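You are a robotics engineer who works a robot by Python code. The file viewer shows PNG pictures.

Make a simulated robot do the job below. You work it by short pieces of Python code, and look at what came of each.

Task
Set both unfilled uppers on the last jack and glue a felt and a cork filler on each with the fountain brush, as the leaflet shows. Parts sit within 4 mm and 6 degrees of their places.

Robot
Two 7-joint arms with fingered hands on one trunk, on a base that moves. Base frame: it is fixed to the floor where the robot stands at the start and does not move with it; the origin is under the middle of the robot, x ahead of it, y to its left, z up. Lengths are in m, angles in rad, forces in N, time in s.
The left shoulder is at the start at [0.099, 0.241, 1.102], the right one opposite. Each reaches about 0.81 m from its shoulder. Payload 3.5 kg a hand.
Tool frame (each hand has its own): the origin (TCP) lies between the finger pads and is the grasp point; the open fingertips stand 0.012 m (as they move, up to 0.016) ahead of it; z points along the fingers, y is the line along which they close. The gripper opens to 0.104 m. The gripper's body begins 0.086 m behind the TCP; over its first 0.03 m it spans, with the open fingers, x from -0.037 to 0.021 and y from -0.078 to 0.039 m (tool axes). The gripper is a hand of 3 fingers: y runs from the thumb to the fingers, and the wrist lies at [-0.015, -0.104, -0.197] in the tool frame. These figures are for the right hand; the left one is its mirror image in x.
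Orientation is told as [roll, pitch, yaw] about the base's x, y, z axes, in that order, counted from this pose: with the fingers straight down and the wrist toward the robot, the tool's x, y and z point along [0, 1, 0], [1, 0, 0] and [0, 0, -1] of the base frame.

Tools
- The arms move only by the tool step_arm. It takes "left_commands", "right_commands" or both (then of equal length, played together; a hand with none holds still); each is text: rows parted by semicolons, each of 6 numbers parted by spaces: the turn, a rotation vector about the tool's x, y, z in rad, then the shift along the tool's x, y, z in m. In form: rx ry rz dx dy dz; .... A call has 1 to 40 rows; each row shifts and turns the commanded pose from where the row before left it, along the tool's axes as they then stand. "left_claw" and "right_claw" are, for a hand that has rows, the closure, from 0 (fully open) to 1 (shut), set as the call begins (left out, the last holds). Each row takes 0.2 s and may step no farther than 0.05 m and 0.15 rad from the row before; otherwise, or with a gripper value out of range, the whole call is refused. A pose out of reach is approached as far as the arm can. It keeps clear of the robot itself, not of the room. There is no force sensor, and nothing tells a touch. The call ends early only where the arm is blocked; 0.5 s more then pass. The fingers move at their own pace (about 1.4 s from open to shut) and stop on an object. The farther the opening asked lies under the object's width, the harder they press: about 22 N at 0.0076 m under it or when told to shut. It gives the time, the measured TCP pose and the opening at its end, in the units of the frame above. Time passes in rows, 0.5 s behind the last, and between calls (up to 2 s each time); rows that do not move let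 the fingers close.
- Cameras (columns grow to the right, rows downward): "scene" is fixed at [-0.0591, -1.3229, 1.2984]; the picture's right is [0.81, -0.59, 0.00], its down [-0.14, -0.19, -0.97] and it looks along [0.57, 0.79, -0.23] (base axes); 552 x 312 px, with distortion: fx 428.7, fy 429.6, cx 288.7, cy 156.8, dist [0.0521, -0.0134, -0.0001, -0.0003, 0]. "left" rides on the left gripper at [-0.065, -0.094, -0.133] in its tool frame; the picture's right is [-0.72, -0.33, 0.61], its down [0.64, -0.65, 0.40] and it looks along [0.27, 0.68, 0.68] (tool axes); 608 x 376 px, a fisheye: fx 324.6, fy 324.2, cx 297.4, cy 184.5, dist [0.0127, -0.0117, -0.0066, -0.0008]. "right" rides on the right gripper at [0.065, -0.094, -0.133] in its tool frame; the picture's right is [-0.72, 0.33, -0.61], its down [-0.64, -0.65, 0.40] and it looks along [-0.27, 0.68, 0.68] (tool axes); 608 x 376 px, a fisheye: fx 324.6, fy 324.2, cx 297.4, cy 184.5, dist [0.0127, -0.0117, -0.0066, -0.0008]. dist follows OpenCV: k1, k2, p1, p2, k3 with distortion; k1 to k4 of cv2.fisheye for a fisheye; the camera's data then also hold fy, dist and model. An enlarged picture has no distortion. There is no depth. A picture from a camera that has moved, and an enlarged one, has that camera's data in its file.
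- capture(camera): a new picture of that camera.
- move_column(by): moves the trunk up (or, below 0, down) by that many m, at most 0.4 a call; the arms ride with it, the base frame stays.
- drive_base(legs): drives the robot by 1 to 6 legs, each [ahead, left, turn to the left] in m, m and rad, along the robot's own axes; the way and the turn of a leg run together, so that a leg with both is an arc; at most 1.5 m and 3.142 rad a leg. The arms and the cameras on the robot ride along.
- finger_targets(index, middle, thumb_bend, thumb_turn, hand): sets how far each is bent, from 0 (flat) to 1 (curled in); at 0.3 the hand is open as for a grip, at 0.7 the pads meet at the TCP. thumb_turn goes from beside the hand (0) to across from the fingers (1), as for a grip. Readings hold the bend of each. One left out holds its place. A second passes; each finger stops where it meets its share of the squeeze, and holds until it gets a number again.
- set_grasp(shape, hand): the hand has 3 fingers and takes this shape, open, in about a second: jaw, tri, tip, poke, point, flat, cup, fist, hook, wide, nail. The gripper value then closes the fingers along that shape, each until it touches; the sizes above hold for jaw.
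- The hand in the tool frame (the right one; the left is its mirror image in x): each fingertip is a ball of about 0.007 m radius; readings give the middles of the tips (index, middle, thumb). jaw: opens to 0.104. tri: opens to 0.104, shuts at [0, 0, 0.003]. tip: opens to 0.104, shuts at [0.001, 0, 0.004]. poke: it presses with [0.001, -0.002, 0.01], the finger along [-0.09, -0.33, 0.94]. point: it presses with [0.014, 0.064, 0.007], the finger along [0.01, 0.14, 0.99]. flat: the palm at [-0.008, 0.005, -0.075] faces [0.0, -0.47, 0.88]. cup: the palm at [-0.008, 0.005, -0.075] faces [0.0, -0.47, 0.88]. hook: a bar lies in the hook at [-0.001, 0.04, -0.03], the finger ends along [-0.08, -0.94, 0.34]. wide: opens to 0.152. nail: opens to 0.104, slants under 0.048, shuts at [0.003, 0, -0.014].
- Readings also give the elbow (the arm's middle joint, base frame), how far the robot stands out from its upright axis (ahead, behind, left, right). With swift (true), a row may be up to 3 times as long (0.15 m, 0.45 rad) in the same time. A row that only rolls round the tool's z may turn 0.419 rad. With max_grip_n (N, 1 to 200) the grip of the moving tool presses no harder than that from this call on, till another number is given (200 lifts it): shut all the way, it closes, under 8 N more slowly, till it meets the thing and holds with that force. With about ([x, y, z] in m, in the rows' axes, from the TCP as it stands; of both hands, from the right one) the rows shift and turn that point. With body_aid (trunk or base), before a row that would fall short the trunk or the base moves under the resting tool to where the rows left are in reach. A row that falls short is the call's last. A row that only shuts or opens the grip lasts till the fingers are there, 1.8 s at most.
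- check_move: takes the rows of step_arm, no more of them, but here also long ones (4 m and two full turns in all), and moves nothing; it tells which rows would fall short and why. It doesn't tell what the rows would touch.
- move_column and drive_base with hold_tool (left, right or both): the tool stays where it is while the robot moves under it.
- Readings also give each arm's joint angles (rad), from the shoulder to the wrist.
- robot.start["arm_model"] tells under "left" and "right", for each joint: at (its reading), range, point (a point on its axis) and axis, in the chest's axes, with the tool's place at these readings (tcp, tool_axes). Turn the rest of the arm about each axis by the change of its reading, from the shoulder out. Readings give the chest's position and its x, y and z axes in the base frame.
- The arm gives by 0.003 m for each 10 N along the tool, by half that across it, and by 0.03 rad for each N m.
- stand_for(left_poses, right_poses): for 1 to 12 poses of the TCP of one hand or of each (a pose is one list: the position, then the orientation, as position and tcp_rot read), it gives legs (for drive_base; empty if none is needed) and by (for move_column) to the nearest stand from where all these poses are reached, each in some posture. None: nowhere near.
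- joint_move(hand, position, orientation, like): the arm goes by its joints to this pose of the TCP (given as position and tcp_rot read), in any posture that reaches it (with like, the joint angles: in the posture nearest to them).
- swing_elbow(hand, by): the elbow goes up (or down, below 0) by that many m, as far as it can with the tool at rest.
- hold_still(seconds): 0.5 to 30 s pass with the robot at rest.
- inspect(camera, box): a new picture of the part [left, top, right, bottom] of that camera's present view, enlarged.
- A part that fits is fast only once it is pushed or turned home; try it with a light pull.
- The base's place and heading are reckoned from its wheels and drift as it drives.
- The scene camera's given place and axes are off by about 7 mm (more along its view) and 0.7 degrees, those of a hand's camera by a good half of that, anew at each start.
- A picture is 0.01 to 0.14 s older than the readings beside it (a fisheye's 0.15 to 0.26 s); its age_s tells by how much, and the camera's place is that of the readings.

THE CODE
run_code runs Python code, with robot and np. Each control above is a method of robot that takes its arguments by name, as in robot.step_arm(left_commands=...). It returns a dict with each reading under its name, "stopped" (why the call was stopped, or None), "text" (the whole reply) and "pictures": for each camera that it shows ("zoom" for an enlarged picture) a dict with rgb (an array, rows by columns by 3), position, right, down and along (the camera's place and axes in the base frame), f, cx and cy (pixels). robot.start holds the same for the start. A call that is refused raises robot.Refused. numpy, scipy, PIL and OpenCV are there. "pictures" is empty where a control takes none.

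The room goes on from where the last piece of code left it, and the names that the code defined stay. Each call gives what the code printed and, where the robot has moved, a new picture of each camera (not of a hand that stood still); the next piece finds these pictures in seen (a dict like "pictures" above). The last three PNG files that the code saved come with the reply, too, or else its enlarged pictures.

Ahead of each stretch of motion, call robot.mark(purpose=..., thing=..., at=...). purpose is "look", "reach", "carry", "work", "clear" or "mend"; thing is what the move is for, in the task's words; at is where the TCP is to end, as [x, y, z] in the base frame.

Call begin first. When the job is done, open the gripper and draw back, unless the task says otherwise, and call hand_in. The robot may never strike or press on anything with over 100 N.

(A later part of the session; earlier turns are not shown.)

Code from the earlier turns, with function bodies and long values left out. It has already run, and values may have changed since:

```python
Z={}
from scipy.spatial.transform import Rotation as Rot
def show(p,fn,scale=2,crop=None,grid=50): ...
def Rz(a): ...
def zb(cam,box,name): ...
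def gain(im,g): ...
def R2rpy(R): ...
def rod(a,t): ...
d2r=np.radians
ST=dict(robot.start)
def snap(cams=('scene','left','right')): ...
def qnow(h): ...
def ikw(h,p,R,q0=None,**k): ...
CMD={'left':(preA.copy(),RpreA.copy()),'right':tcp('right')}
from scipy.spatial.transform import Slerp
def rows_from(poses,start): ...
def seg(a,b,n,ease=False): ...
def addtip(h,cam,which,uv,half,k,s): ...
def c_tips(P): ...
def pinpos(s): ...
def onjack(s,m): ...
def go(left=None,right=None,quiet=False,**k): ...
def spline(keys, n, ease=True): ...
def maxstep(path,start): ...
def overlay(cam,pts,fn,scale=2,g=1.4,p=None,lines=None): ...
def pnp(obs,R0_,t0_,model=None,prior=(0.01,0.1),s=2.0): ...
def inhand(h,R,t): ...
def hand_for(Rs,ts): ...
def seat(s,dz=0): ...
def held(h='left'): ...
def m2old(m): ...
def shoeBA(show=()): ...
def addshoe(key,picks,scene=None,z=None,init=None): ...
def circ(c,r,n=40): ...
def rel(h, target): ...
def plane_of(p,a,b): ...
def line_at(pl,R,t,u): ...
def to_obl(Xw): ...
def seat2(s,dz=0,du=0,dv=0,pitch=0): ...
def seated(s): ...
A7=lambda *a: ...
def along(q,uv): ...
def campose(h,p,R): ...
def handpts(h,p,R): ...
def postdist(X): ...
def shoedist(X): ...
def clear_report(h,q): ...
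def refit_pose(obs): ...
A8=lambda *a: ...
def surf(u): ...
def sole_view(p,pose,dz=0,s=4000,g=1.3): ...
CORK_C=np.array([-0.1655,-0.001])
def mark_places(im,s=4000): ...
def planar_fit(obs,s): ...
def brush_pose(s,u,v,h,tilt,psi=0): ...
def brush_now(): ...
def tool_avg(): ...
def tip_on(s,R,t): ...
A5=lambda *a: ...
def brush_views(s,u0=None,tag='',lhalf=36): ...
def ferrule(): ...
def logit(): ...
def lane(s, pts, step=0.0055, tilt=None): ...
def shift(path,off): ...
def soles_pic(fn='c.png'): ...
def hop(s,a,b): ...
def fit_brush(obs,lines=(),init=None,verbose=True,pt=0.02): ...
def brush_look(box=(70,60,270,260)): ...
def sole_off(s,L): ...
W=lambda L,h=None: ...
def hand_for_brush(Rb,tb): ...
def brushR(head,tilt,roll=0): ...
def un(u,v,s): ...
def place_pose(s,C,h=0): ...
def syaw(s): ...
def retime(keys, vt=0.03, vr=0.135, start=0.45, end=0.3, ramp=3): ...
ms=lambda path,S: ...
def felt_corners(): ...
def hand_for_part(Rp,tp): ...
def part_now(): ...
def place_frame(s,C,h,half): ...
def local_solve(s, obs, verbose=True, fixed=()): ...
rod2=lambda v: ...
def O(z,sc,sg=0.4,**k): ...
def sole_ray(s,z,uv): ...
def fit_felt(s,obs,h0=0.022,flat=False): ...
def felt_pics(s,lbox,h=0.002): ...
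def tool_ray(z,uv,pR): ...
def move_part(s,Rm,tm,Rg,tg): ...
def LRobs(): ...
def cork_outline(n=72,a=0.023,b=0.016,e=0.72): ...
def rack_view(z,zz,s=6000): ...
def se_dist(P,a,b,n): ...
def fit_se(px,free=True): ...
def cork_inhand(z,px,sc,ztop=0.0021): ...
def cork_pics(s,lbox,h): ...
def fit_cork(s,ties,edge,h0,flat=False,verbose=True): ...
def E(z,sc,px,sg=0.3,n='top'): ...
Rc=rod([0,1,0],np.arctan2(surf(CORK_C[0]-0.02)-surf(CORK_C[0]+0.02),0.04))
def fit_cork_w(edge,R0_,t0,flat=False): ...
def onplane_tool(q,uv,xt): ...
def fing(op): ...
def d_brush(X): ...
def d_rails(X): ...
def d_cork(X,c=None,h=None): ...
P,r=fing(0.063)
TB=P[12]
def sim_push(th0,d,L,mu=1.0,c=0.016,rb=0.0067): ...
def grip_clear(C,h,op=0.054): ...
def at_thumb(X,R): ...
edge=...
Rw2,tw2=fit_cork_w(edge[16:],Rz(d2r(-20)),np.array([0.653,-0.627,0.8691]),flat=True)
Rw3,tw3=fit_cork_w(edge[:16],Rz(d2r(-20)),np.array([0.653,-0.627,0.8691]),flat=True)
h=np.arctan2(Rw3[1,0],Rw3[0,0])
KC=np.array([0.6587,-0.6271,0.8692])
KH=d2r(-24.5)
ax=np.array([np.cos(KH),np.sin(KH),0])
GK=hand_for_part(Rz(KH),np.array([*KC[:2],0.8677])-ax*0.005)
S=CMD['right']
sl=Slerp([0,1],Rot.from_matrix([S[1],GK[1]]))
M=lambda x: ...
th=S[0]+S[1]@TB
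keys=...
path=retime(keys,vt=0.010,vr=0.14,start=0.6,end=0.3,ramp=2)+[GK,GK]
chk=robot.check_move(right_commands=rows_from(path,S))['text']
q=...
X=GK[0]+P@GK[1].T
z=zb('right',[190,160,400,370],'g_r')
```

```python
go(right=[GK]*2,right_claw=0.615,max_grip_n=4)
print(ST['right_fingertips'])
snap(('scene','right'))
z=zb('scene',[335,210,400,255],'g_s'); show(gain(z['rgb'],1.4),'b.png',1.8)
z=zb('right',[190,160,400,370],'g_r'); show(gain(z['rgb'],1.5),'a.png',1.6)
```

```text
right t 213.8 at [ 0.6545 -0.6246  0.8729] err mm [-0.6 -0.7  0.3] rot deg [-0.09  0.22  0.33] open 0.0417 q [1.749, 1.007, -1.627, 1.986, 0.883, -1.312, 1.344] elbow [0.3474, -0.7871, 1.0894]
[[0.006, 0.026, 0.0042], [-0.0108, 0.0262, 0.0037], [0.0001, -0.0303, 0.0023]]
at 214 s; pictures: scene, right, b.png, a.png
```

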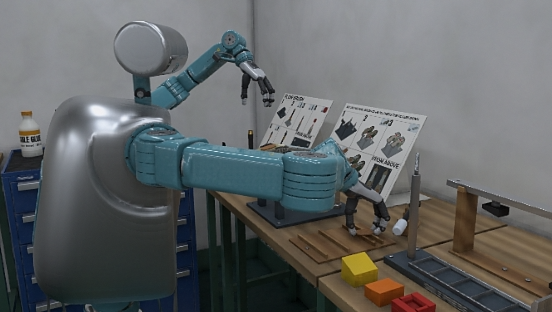

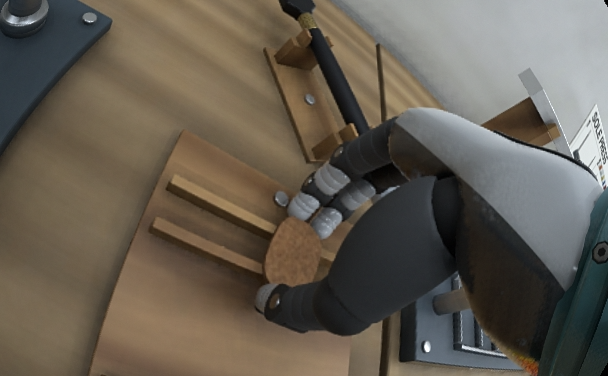

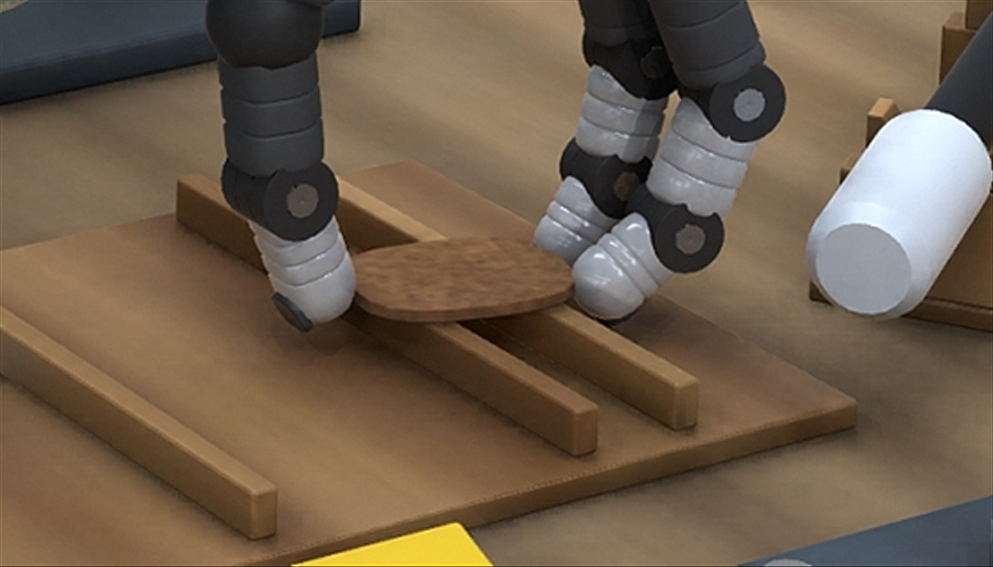

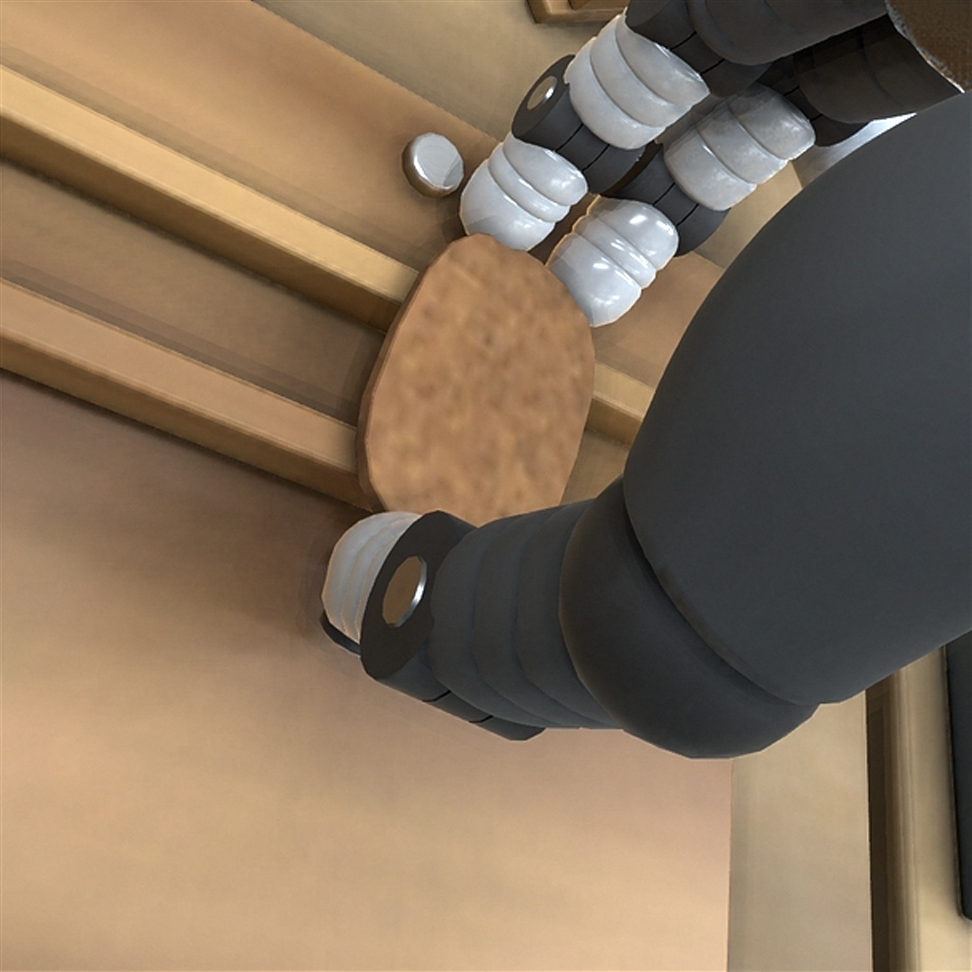

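```python
PH_R,PH_t=cork_inhand(Z['g_r'],[(480,234),(452,241),(424,272),(398,322),(375,385),(366,440),(372,480),(388,509),(510,245),(545,263),(573,295),(590,325),(596,365),(590,415),(576,465),(562,502)],1.6,0.0035)
S=CMD['right']
robot.mark(purpose='carry',thing='cork filler',at=[round(float(x),4) for x in hand_for_part(*place_frame(-1,CORK_C,0.007,0.02))[0]])
go(right=[(S[0]+[0,0,d],S[1]) for d in (0.003,0.009,0.019,0.034)])
print(ST['right_fingertips'])
snap(('scene','right'))
z=zb('scene',[335,195,400,245],'g_s'); show(gain(z['rgb'],1.4),'b.png',1.8)
z=zb('right',[190,160,400,370],'g_r'); show(gain(z['rgb'],1.5),'a.png',1.6)
```

```text
in hand [-2.4 -0.3] 88.6 0.6
right t 215.1 at [ 0.6552 -0.6238  0.9055] err mm [ 0.1  0.1 -1.1] rot deg [-0.08  0.1  -0.25] open 0.0406 q [1.803, 1.007, -1.578, 1.993, 0.955, -1.379, 1.311] elbow [0.3492, -0.7893, 1.1014]
[[0.006, 0.026, 0.0042], [-0.0108, 0.0262, 0.0037], [0.0001, -0.0303, 0.0023]]
at 215 s; pictures: scene, right, b.png, a.png
```

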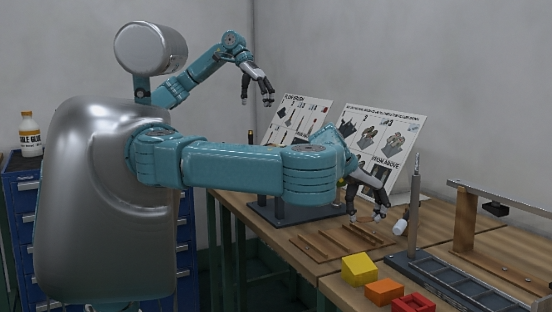

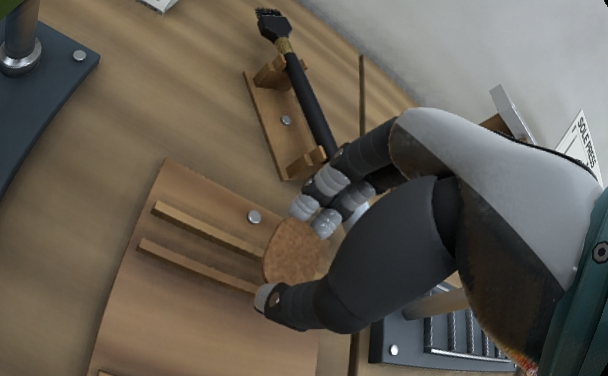

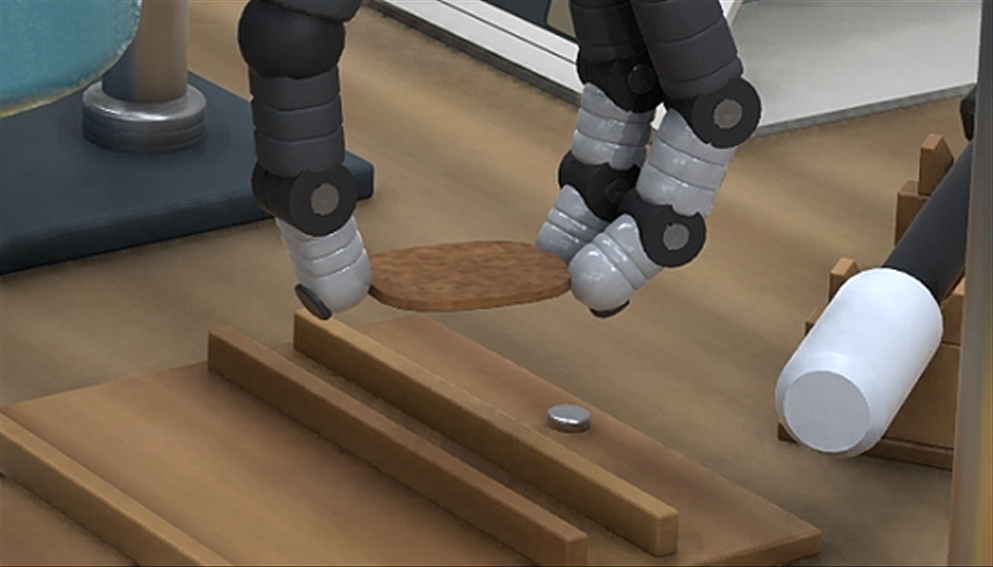

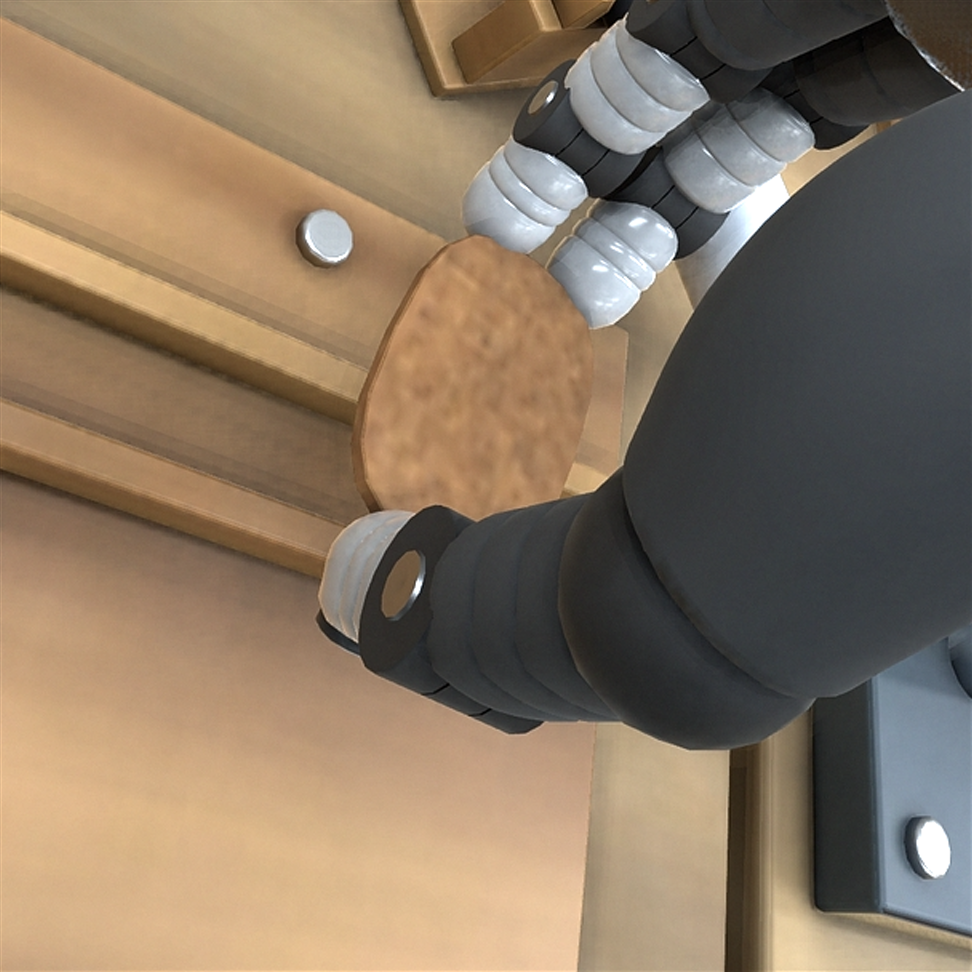

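```python
PH_R,PH_t=cork_inhand(Z['g_r'],[(477,236),(449,243),(422,273),(395,324),(372,385),(362,440),(368,482),(383,509),(508,247),(543,266),(571,297),(588,328),(593,367),(588,416),(574,465),(560,500)],1.6,0.0032)
S=CMD['right']; PRE=hand_for_part(*place_frame(-1,CORK_C,0.0135,0.02))
sl=Slerp([0,1],Rot.from_matrix([S[1],PRE[1]])); M=lambda x:sl(x).as_matrix()
keys=[S,(np.array([0.650,-0.612,0.985]),M(0.2)),(np.array([0.620,-0.54,1.062]),M(0.6)),(np.array([0.582,-0.455,1.077]),M(0.95)),(PRE[0]+[0,-0.004,0.011],PRE[1]),PRE]
path=retime(keys,vt=0.028,start=0.45,end=0.12,ramp=3)+[PRE,PRE]
print(len(path),ms(path,S)); chk=robot.check_move(right_commands=rows_from(path,S))['text']; print(chk)
q=qnow('right')
for p,R in path[::2]:
    q,err,mg,PP=ikw('right',p,R,q); print(np.round(q,2),round(mg,2),clear_report('right',q))
assert chk.startswith('every row')
go(right=path)
snap()
print(ST['right_fingertips'])
cork_pics(-1,[335,0,425,80],0.015)
z=zb('scene',[250,120,320,170],'p_s'); show(gain(z['rgb'],1.4),'c.png',1.6)
```

```text
in hand [-3.  -0.4] 88.5 0.6
18 (np.float64(0.026340981127618485), np.float64(0.03352630335389703))
every row is in reach
right fingertips at the last pose, as now bent (base frame): [[0.596, -0.407, 1.051], [0.593, -0.424, 1.051], [0.54, -0.405, 1.042]]
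[ 1.75  1.01 -1.47  2.    0.96 -1.43  1.26] 0.51 tcp [ 0.655 -0.624  0.918] elbow [ 0.35 -0.79  1.1 ] post 0.107 shoes 0.049
[ 1.85  1.01 -1.47  2.01  1.03 -1.47  1.24] 0.5 tcp [ 0.653 -0.619  0.956] elbow [ 0.35 -0.79  1.11] post 0.111 shoes 0.060
[ 2.    0.99 -1.48  2.03  1.13 -1.51  1.22] 0.48 tcp [ 0.646 -0.603  1.006] elbow [ 0.35 -0.78  1.14] post 0.127 shoes 0.086
[ 2.13  0.93 -1.51  2.08  1.22 -1.56  1.27] 0.43 tcp [ 0.633 -0.57   1.044] elbow [ 0.36 -0.77  1.17] post 0.161 shoes 0.092
[ 2.23  0.86 -1.52  2.15  1.27 -1.58  1.37] 0.36 tcp [ 0.614 -0.526  1.066] elbow [ 0.37 -0.76  1.2 ] post 0.209 shoes 0.057
[ 2.31  0.75 -1.53  2.23  1.31 -1.6   1.51] 0.29 tcp [ 0.592 -0.48   1.076] elbow [ 0.38 -0.74  1.22] post 0.228 shoes 0.026
[ 2.37  0.61 -1.56  2.26  1.34 -1.61  1.67] 0.25 tcp [ 0.574 -0.431  1.072] elbow [ 0.4  -0.7   1.25] post 0.230 shoes 0.013
[ 2.36  0.53 -1.6   2.28  1.31 -1.6   1.77] 0.23 tcp [ 0.57  -0.41   1.054] elbow [ 0.41 -0.68  1.25] post 0.226 shoes 0.000
[ 2.35  0.53 -1.61  2.29  1.3  -1.6   1.77] 0.23 tcp [ 0.57  -0.409  1.051] elbow [ 0.41 -0.68  1.25] post 0.225 shoes -0.000
right t 218.9 at [ 0.5704 -0.4087  1.0512] err mm [0.7 0.5 0.2] rot deg [ 0.32  0.1  -0.11] open 0.0397 q [2.178, 0.518, -1.424, 2.281, 1.239, -1.763, 1.724] elbow [0.4321, -0.6819, 1.2054]
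[[0.006, 0.026, 0.0042], [-0.0108, 0.0262, 0.0037], [0.0002, -0.031, 0.0031]]
at 219 s; pictures: scene, right, a.png, b.png, c.png
```

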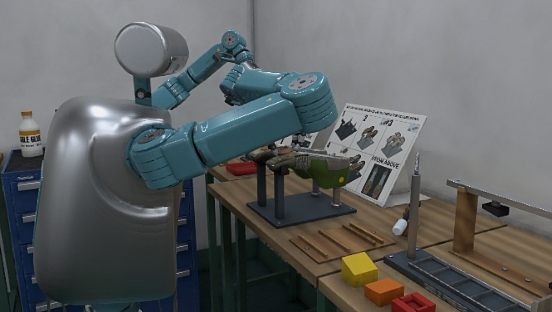

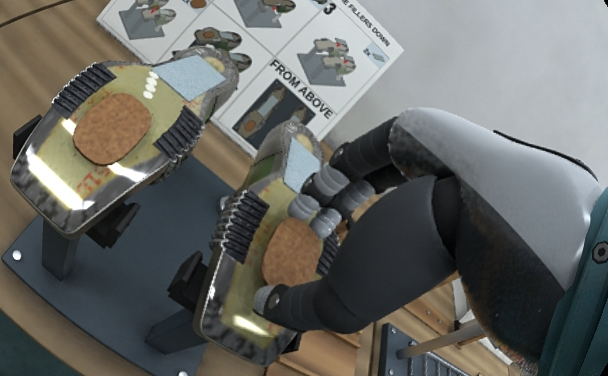

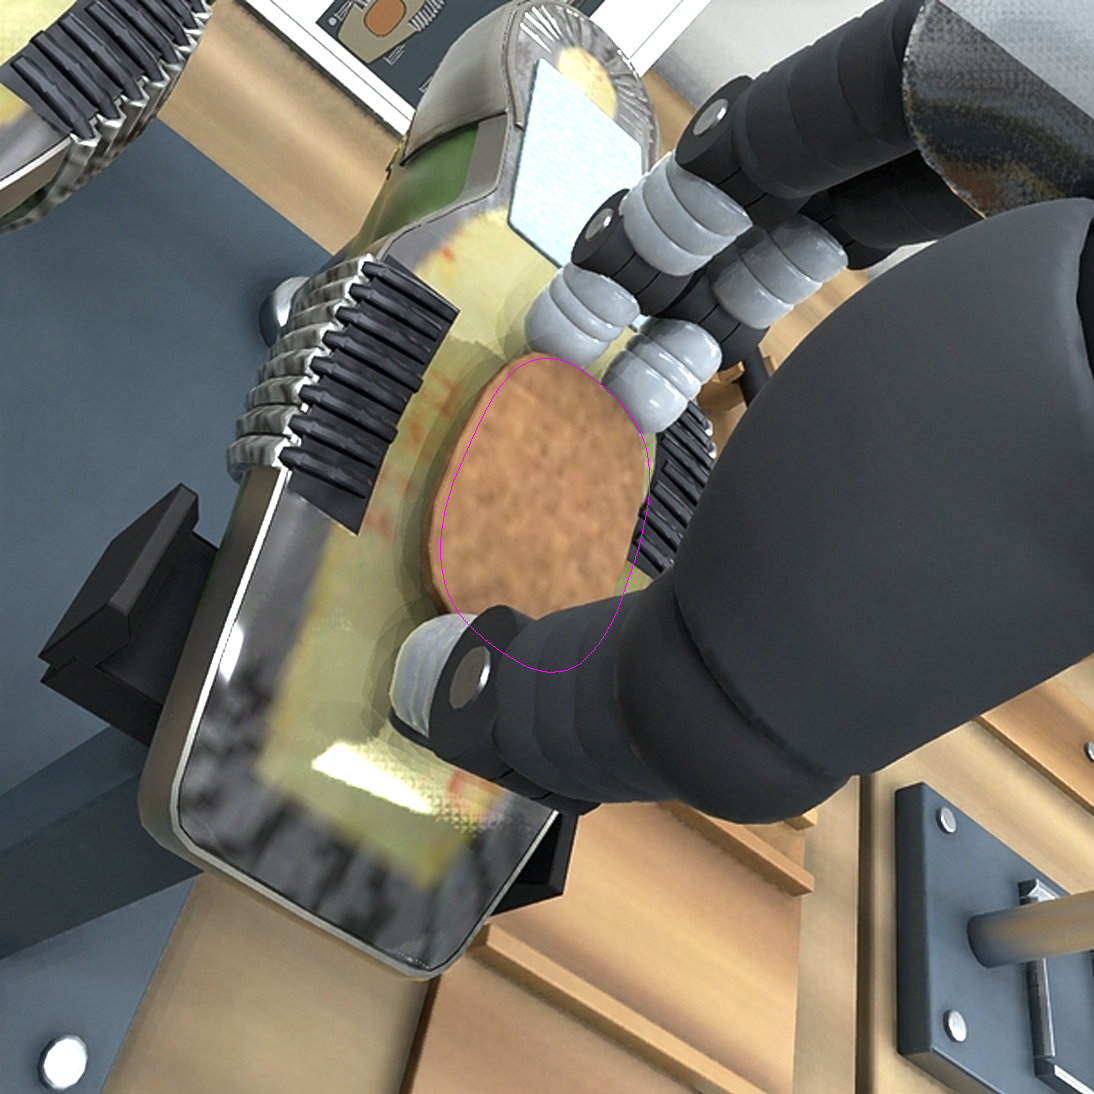

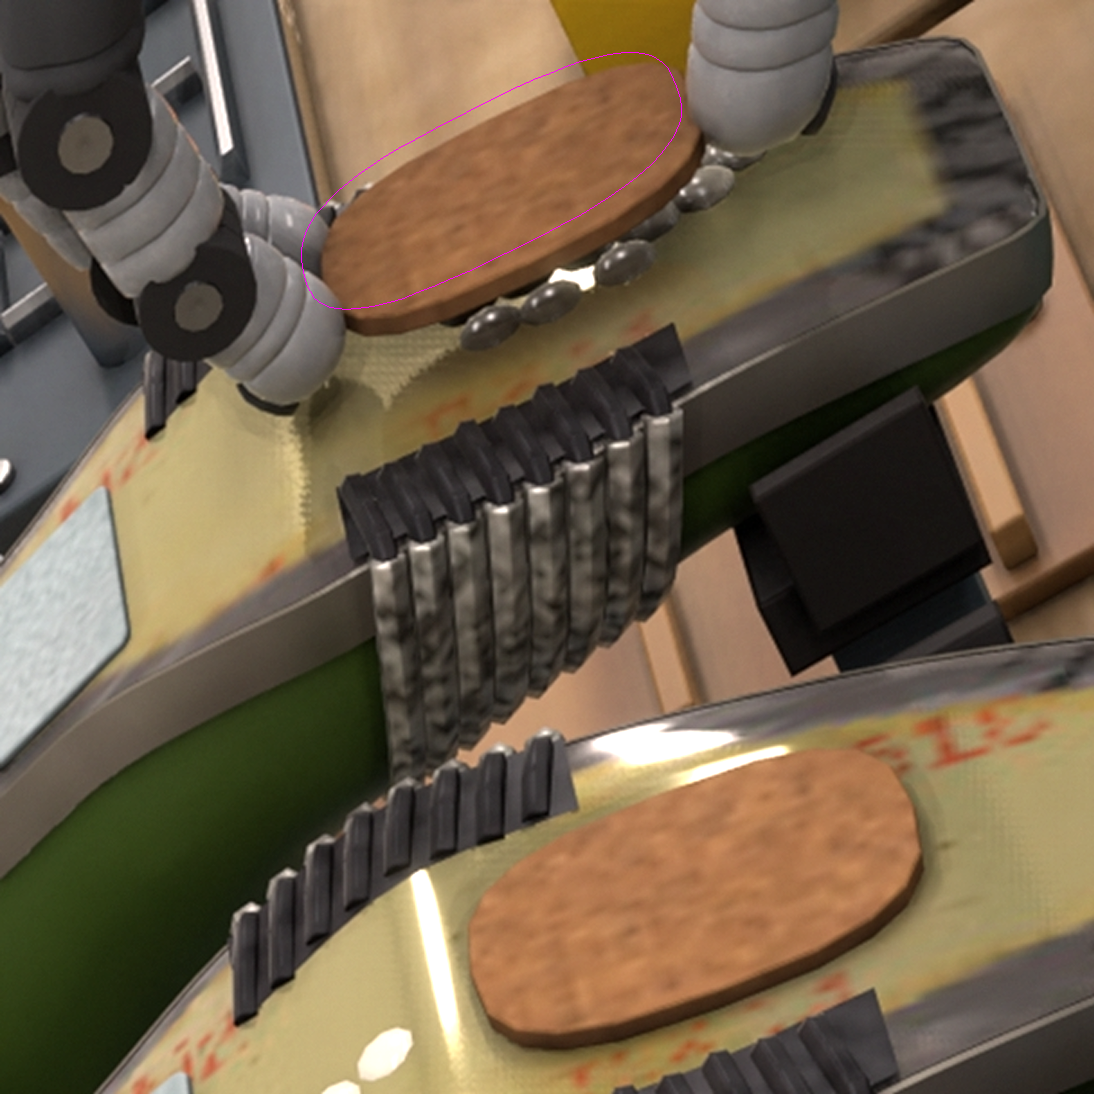

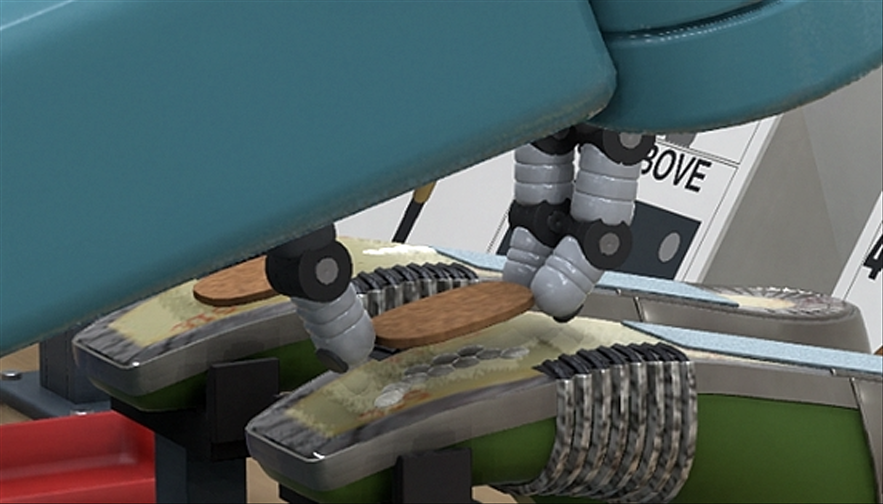

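```python
ties=O('p_r',1.8,sLb=(459,312),sLf=(358,535),fd=(507,222),fa=(540,58),scr_nearR=(63,1061))+O('p_l2',1.8,sLb=(336,489),sLf=(674,323),sRb=(147,438),fc=(107,484),fd=(131,640),F=(490,327))+O('p_s',1.6,0.6,sRf=(532,368),fd=(619,321),E=(389,397),D=(515,353))
RPX=[(541,352),(513,358),(488,389),(462,438),(438,502),(430,548),(436,586),(448,612),(570,362),(600,381),(628,412),(643,435),(648,470),(642,520),(628,568),(616,594)]
edge=E('p_r',1.8,RPX)+E('p_l2',1.8,[(650,62),(678,72),(600,74),(540,98),(470,132),(400,171),(350,203),(328,233),(322,270),(330,295),(365,318),(420,307),(490,282),(570,242),(640,200),(685,160),(700,130)])
edge+=E('p_s',1.6,[(376,316),(420,300),(470,285),(510,281),(532,291)],0.5)+E('p_s',1.6,[(390,350),(430,345),(480,329),(522,311)],0.5,'bot')
Rm,tm=fit_cork(-1,ties,edge,0.015)
```

```text
cork du,dv [-1.3  1.4] h 15.2 roll,pitch,yaw [-0.4 -1.4  1.1] sd [0.2 0.3 0.2] [0.4 0.4 1. ] max res 1.2
  left [ 0.1  1.3  0.8 -2.7 -4.4 -2.1]
  right [-0.3 -0.  -1.  -1.1 -0.6 -1. ]
  scene [-0.1 -0.2 -0.1  0.9  0.3 -0.6]
at 219 s; pictures: none, as the robot has not moved
```

```python
T=move_part(-1,Rm,tm,Rc@rod([0,1,0],d2r(-1.4))@rod([1,0,0],d2r(-0.2)),np.array([CORK_C[0]-0.0003,CORK_C[1]+0.0001,surf(CORK_C[0])+0.0101]))
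print(T[0]-CMD['right'][0])
go(right=seg(CMD['right'],T,2,'out')+[T,T,T])
snap()
print(ST['right_fingertips'])
cork_pics(-1,[335,0,425,80],0.0101)
z=zb('scene',[250,120,320,170],'p_s'); show(gain(z['rgb'],1.4),'c.png',1.6)
```

```text
[ 0.0009 -0.0015 -0.0048]
right t 220.0 at [ 0.5703 -0.411   1.044 ] err mm [-0.3 -0.3 -2.2] rot deg [-0.09  0.16  0.03] open 0.0397 q [2.169, 0.52, -1.435, 2.288, 1.227, -1.768, 1.742] elbow [0.4324, -0.6819, 1.205]
[[0.006, 0.026, 0.0042], [-0.0108, 0.0262, 0.0037], [0.0002, -0.031, 0.0031]]
at 220 s; pictures: scene, right, a.png, b.png, c.png
```

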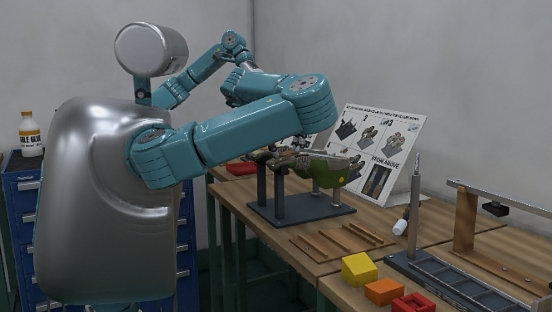

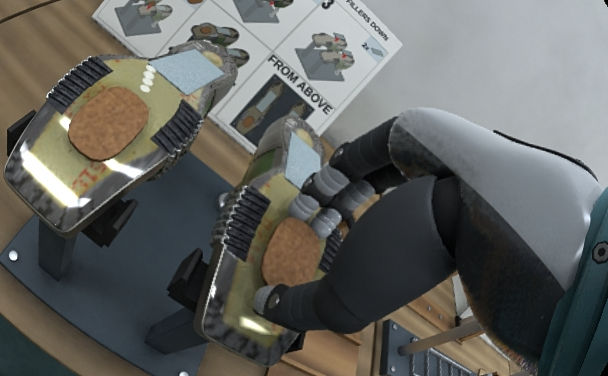

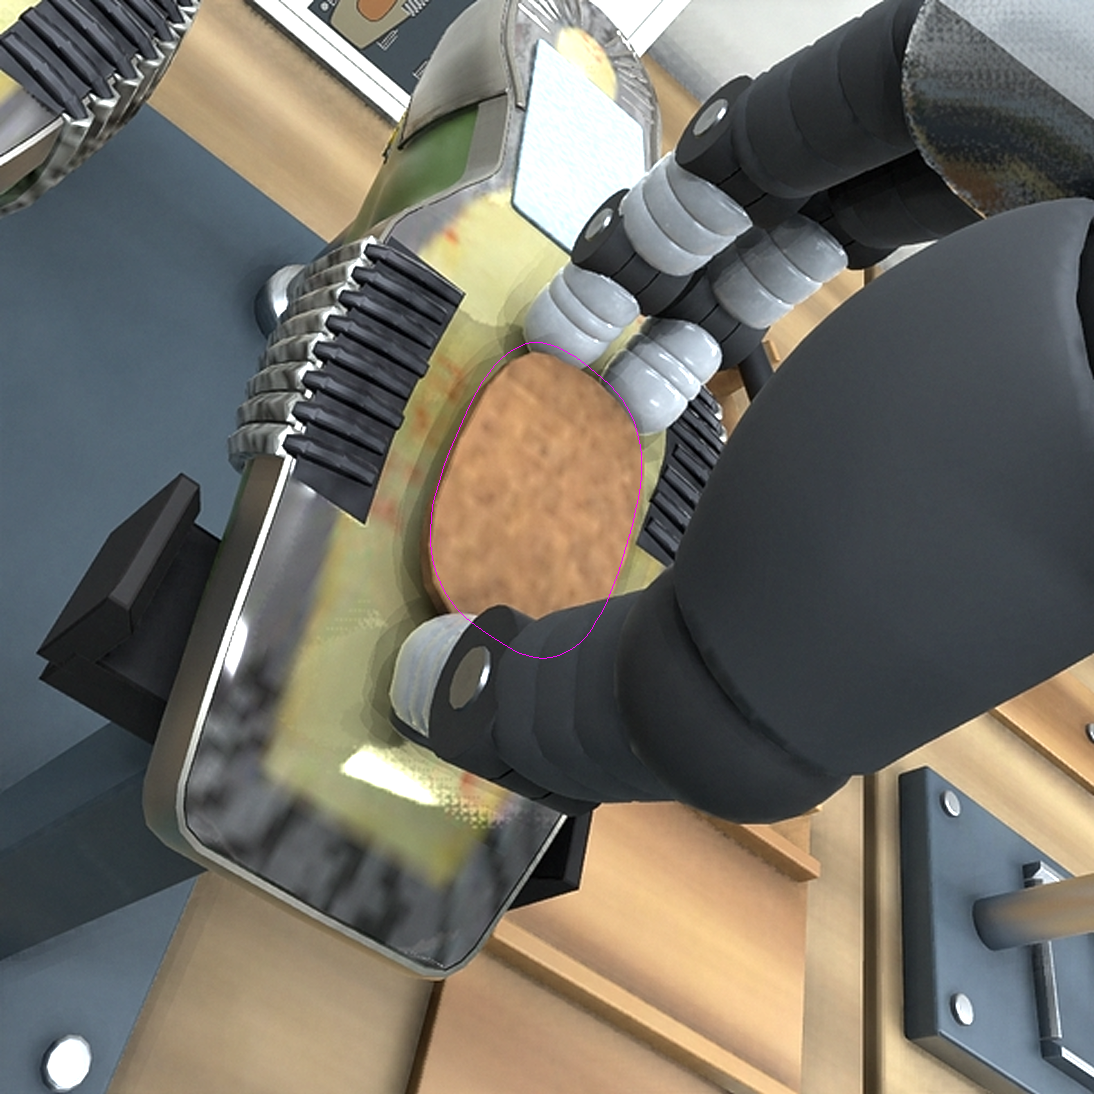

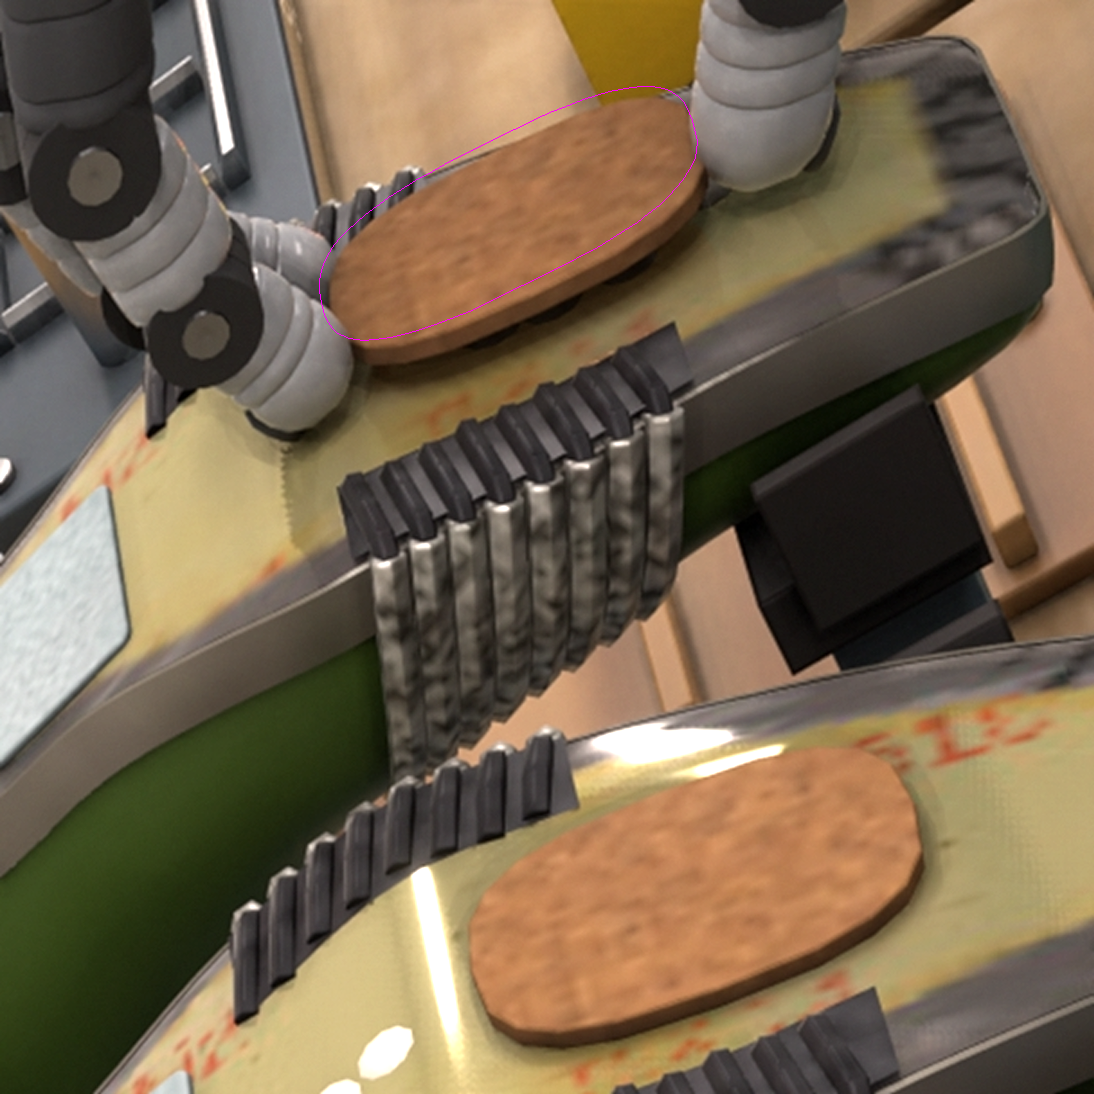

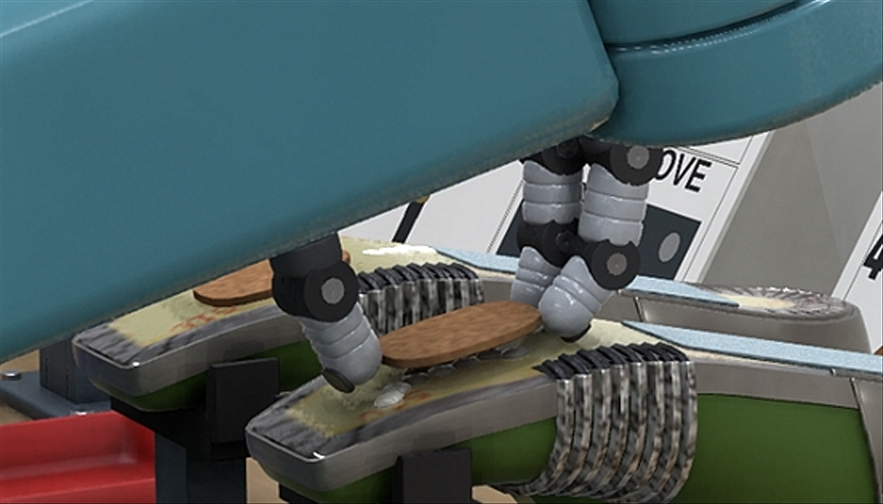

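```python
ties=O('p_r',1.8,sLb=(465,295),sLf=(365,524),fd=(511,204),fa=(539,39),sRf=(636,543),scr_nearR=(68,1062))+O('p_l2',1.8,sLb=(336,488),sLf=(674,322),sRb=(147,437),fc=(107,483),fd=(131,639))+O('p_s',1.6,0.6,sRf=(532,368),fd=(619,321),E=(389,397))
edge=E('p_r',1.8,RPX)+E('p_l2',1.8,[(657,97),(685,107),(607,108),(547,131),(477,164),(407,202),(357,234),(336,263),(330,300),(338,325),(373,349),(428,338),(498,314),(578,275),(647,233),(691,194),(705,165)])
edge+=E('p_s',1.6,[(383,336),(427,321),(477,306),(517,302),(539,312)],0.5)+E('p_s',1.6,[(398,369),(438,365),(488,349),(530,332)],0.5,'bot')
Rm,tm=fit_cork(-1,ties,edge,0.010)
if np.linalg.norm(tm[:2]-CORK_C)<0.0015:
    S=CMD['right']; UP=(S[0]-S[1][:,2]*0.012,S[1])
    go(right=[S],right_claw=0.47)
    go(right=seg(S,UP,2)+[UP])
    snap()
    cork_pics(-1,[335,0,425,80],0.0038)
    z=zb('scene',[250,120,320,170],'p_s'); show(gain(z['rgb'],1.4),'c.png',1.6)
```

```text
cork du,dv [-0.  -0.4] h 9.7 roll,pitch,yaw [-0.6 -1.2 -0.1] sd [0.2 0.3 0.2] [0.4 0.4 1. ] max res 1.2
  left [ 0.2  1.   0.6 -2.9 -3.5 -1.6]
  right [ 0.8  0.8 -0.2  0.2 -2.6 -0.4]
  scene [-0.2 -0.3 -0.1  0.7 -0.3 -0.6]
right t 221.3 at [ 0.5702 -0.411   1.044 ] err mm [-0.4 -0.3 -2.2] rot deg [-0.09  0.16  0.03] open 0.0552 q [2.169, 0.52, -1.435, 2.288, 1.227, -1.768, 1.742] elbow [0.4328, -0.6855, 1.2071]
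right t 222.4 at [ 0.5678 -0.4111  1.057 ] err mm [-0.8 -0.6 -1. ] rot deg [-0.09  0.16  0.03] open 0.0555 q [2.194, 0.52, -1.435, 2.276, 1.255, -1.759, 1.737] elbow [0.4275, -0.6836, 1.2185]
at 222 s; pictures: scene, right, a.png, b.png, c.png
```

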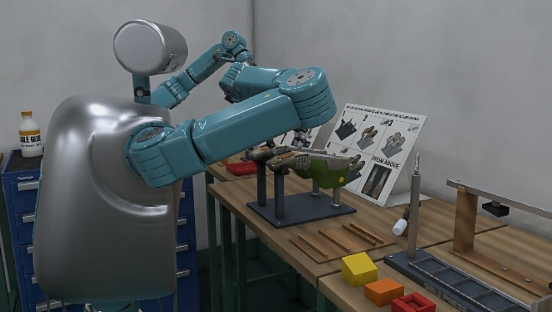

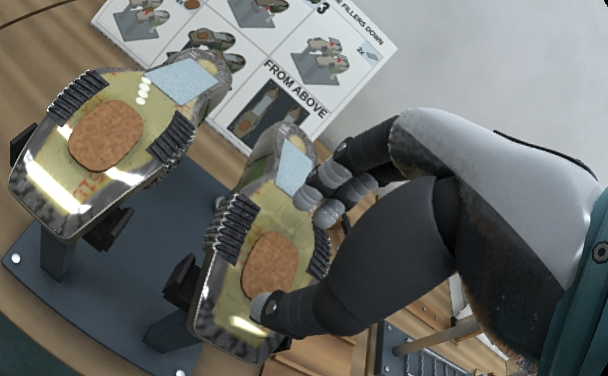

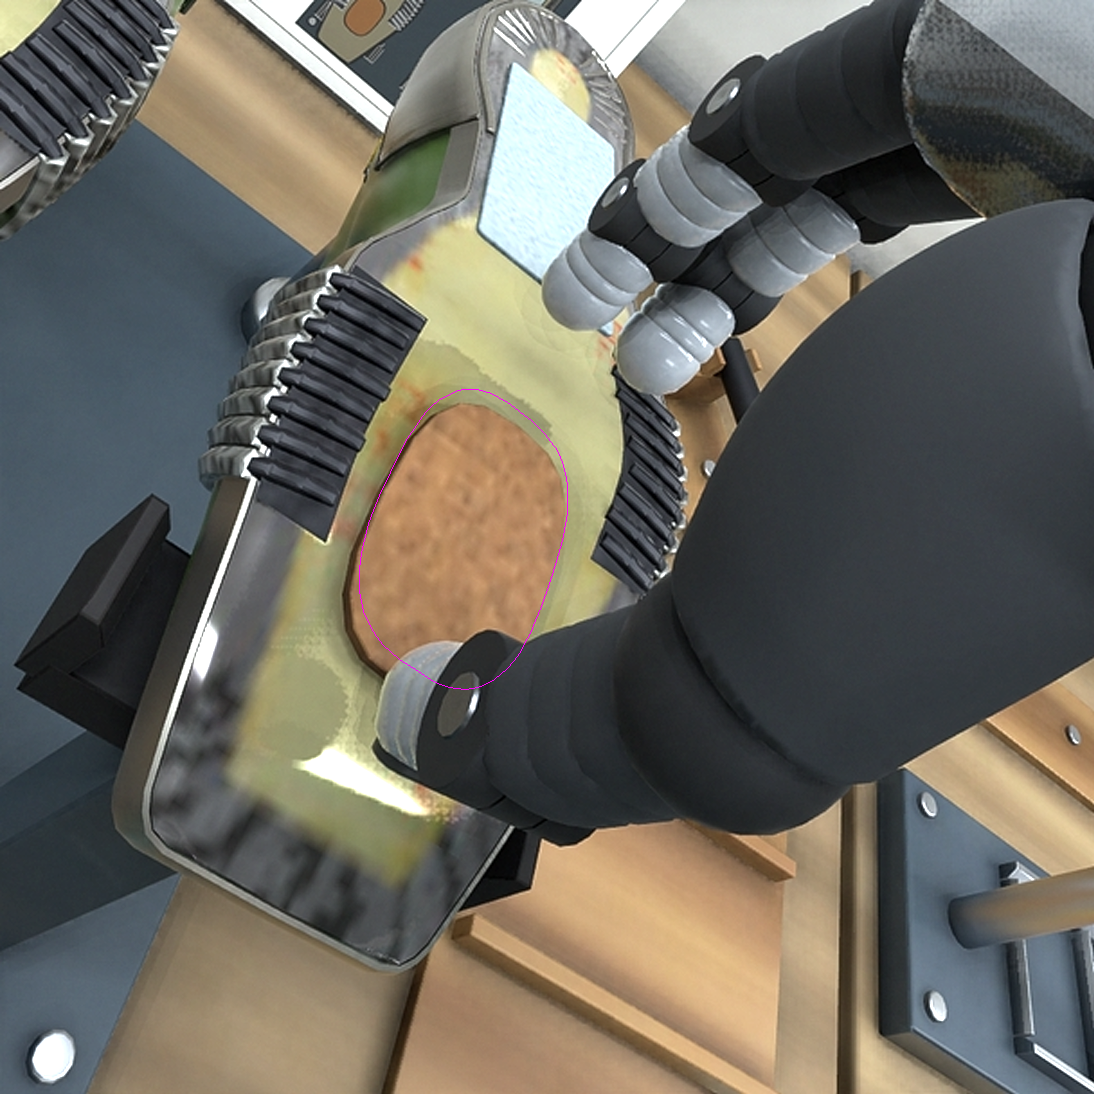

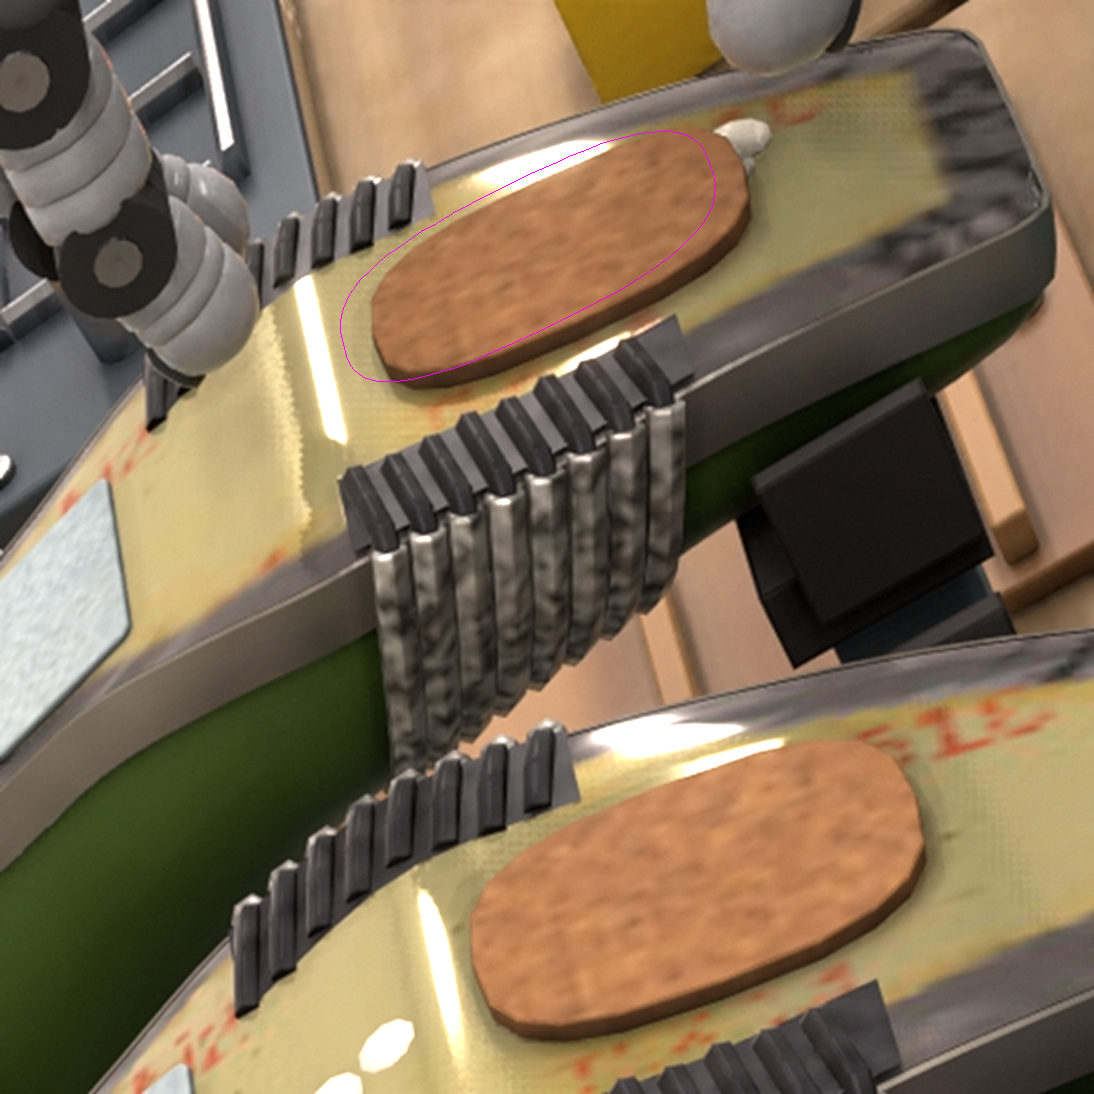

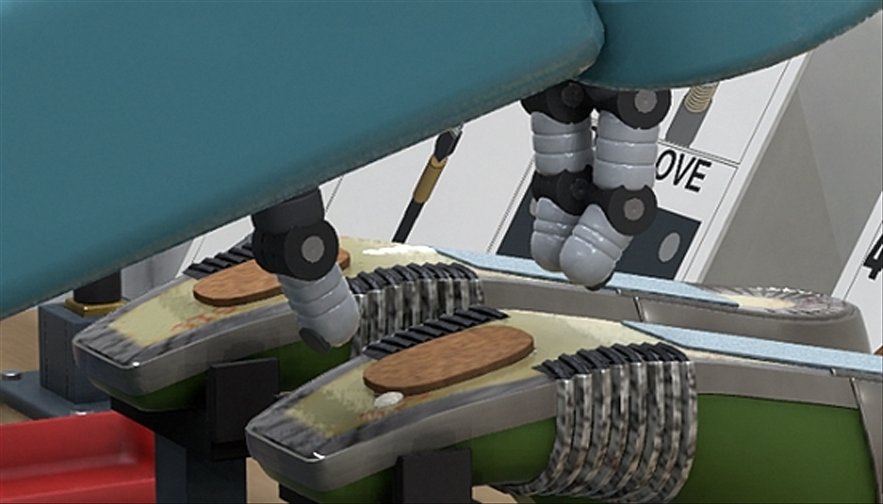

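```python
ties=O('p_r',1.8,sLb=(426,318),sLf=(326,542),fd=(476,229),fa=(513,62),sRf=(591,558),scr_nearR=(51,1056))+O('p_l2',1.8,sLb=(337,480),sLf=(677,315),sRb=(148,430),sRf=(436,213),fc=(108,476),fd=(132,632))+O('p_s',1.6,0.6,sRf=(532,368),fd=(619,321),E=(389,398))
edge=E('p_r',1.8,[(465,403),(438,412),(412,439),(385,486),(361,545),(350,592),(355,628),(372,656),(490,409),(520,426),(545,451),(560,478),(566,510),(560,558),(543,610),(533,630)])+E('p_l2',1.8,[(690,130),(720,135),(738,155),(748,185),(740,215),(710,245),(655,280),(590,312),(520,345),(460,366),(420,373),(392,366),(377,345),(372,305),(378,283),(402,256),(450,224),(520,189),(590,158),(645,137)])
edge+=E('p_s',1.6,[(368,365),(410,346),(460,331),(500,326),(525,331)],0.5)+E('p_s',1.6,[(410,395),(440,389),(480,376),(522,358)],0.5,'bot')
Rm,tm=fit_cork(-1,ties,edge,0.0038)
Rm,tm=fit_cork(-1,ties,edge,0.0038,flat=True,verbose=False)
# the left cork from the right camera's view from the other side
z=zb('right',[20,50,230,230],'kL_r'); show(gain(z['rgb'],1.3),'a.png',1.8)
```

```text
cork du,dv [-2.2  0.1] h 3.3 roll,pitch,yaw [ 0.4 -1.5 -0.6] sd [0.2 0.2 0.2] [0.4 0.4 0.9] max res 1.5
  left [ 0.6  0.7  0.3 -1.  -3.6 -0.8]
  right [ 0.   0.8 -0.1 -1.  -0.6 -0.7]
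  scene [-0.1 -0.2 -0.1  0.3 -0.5 -0.4]
cork du,dv [-2.2  0.1] h 3.3 roll,pitch,yaw [ 0.3 -1.3 -0.8] sd [0.2 0.2 0.2] [0.3 0.4 0.9] max res 1.5
at 222 s; pictures: a.png
```

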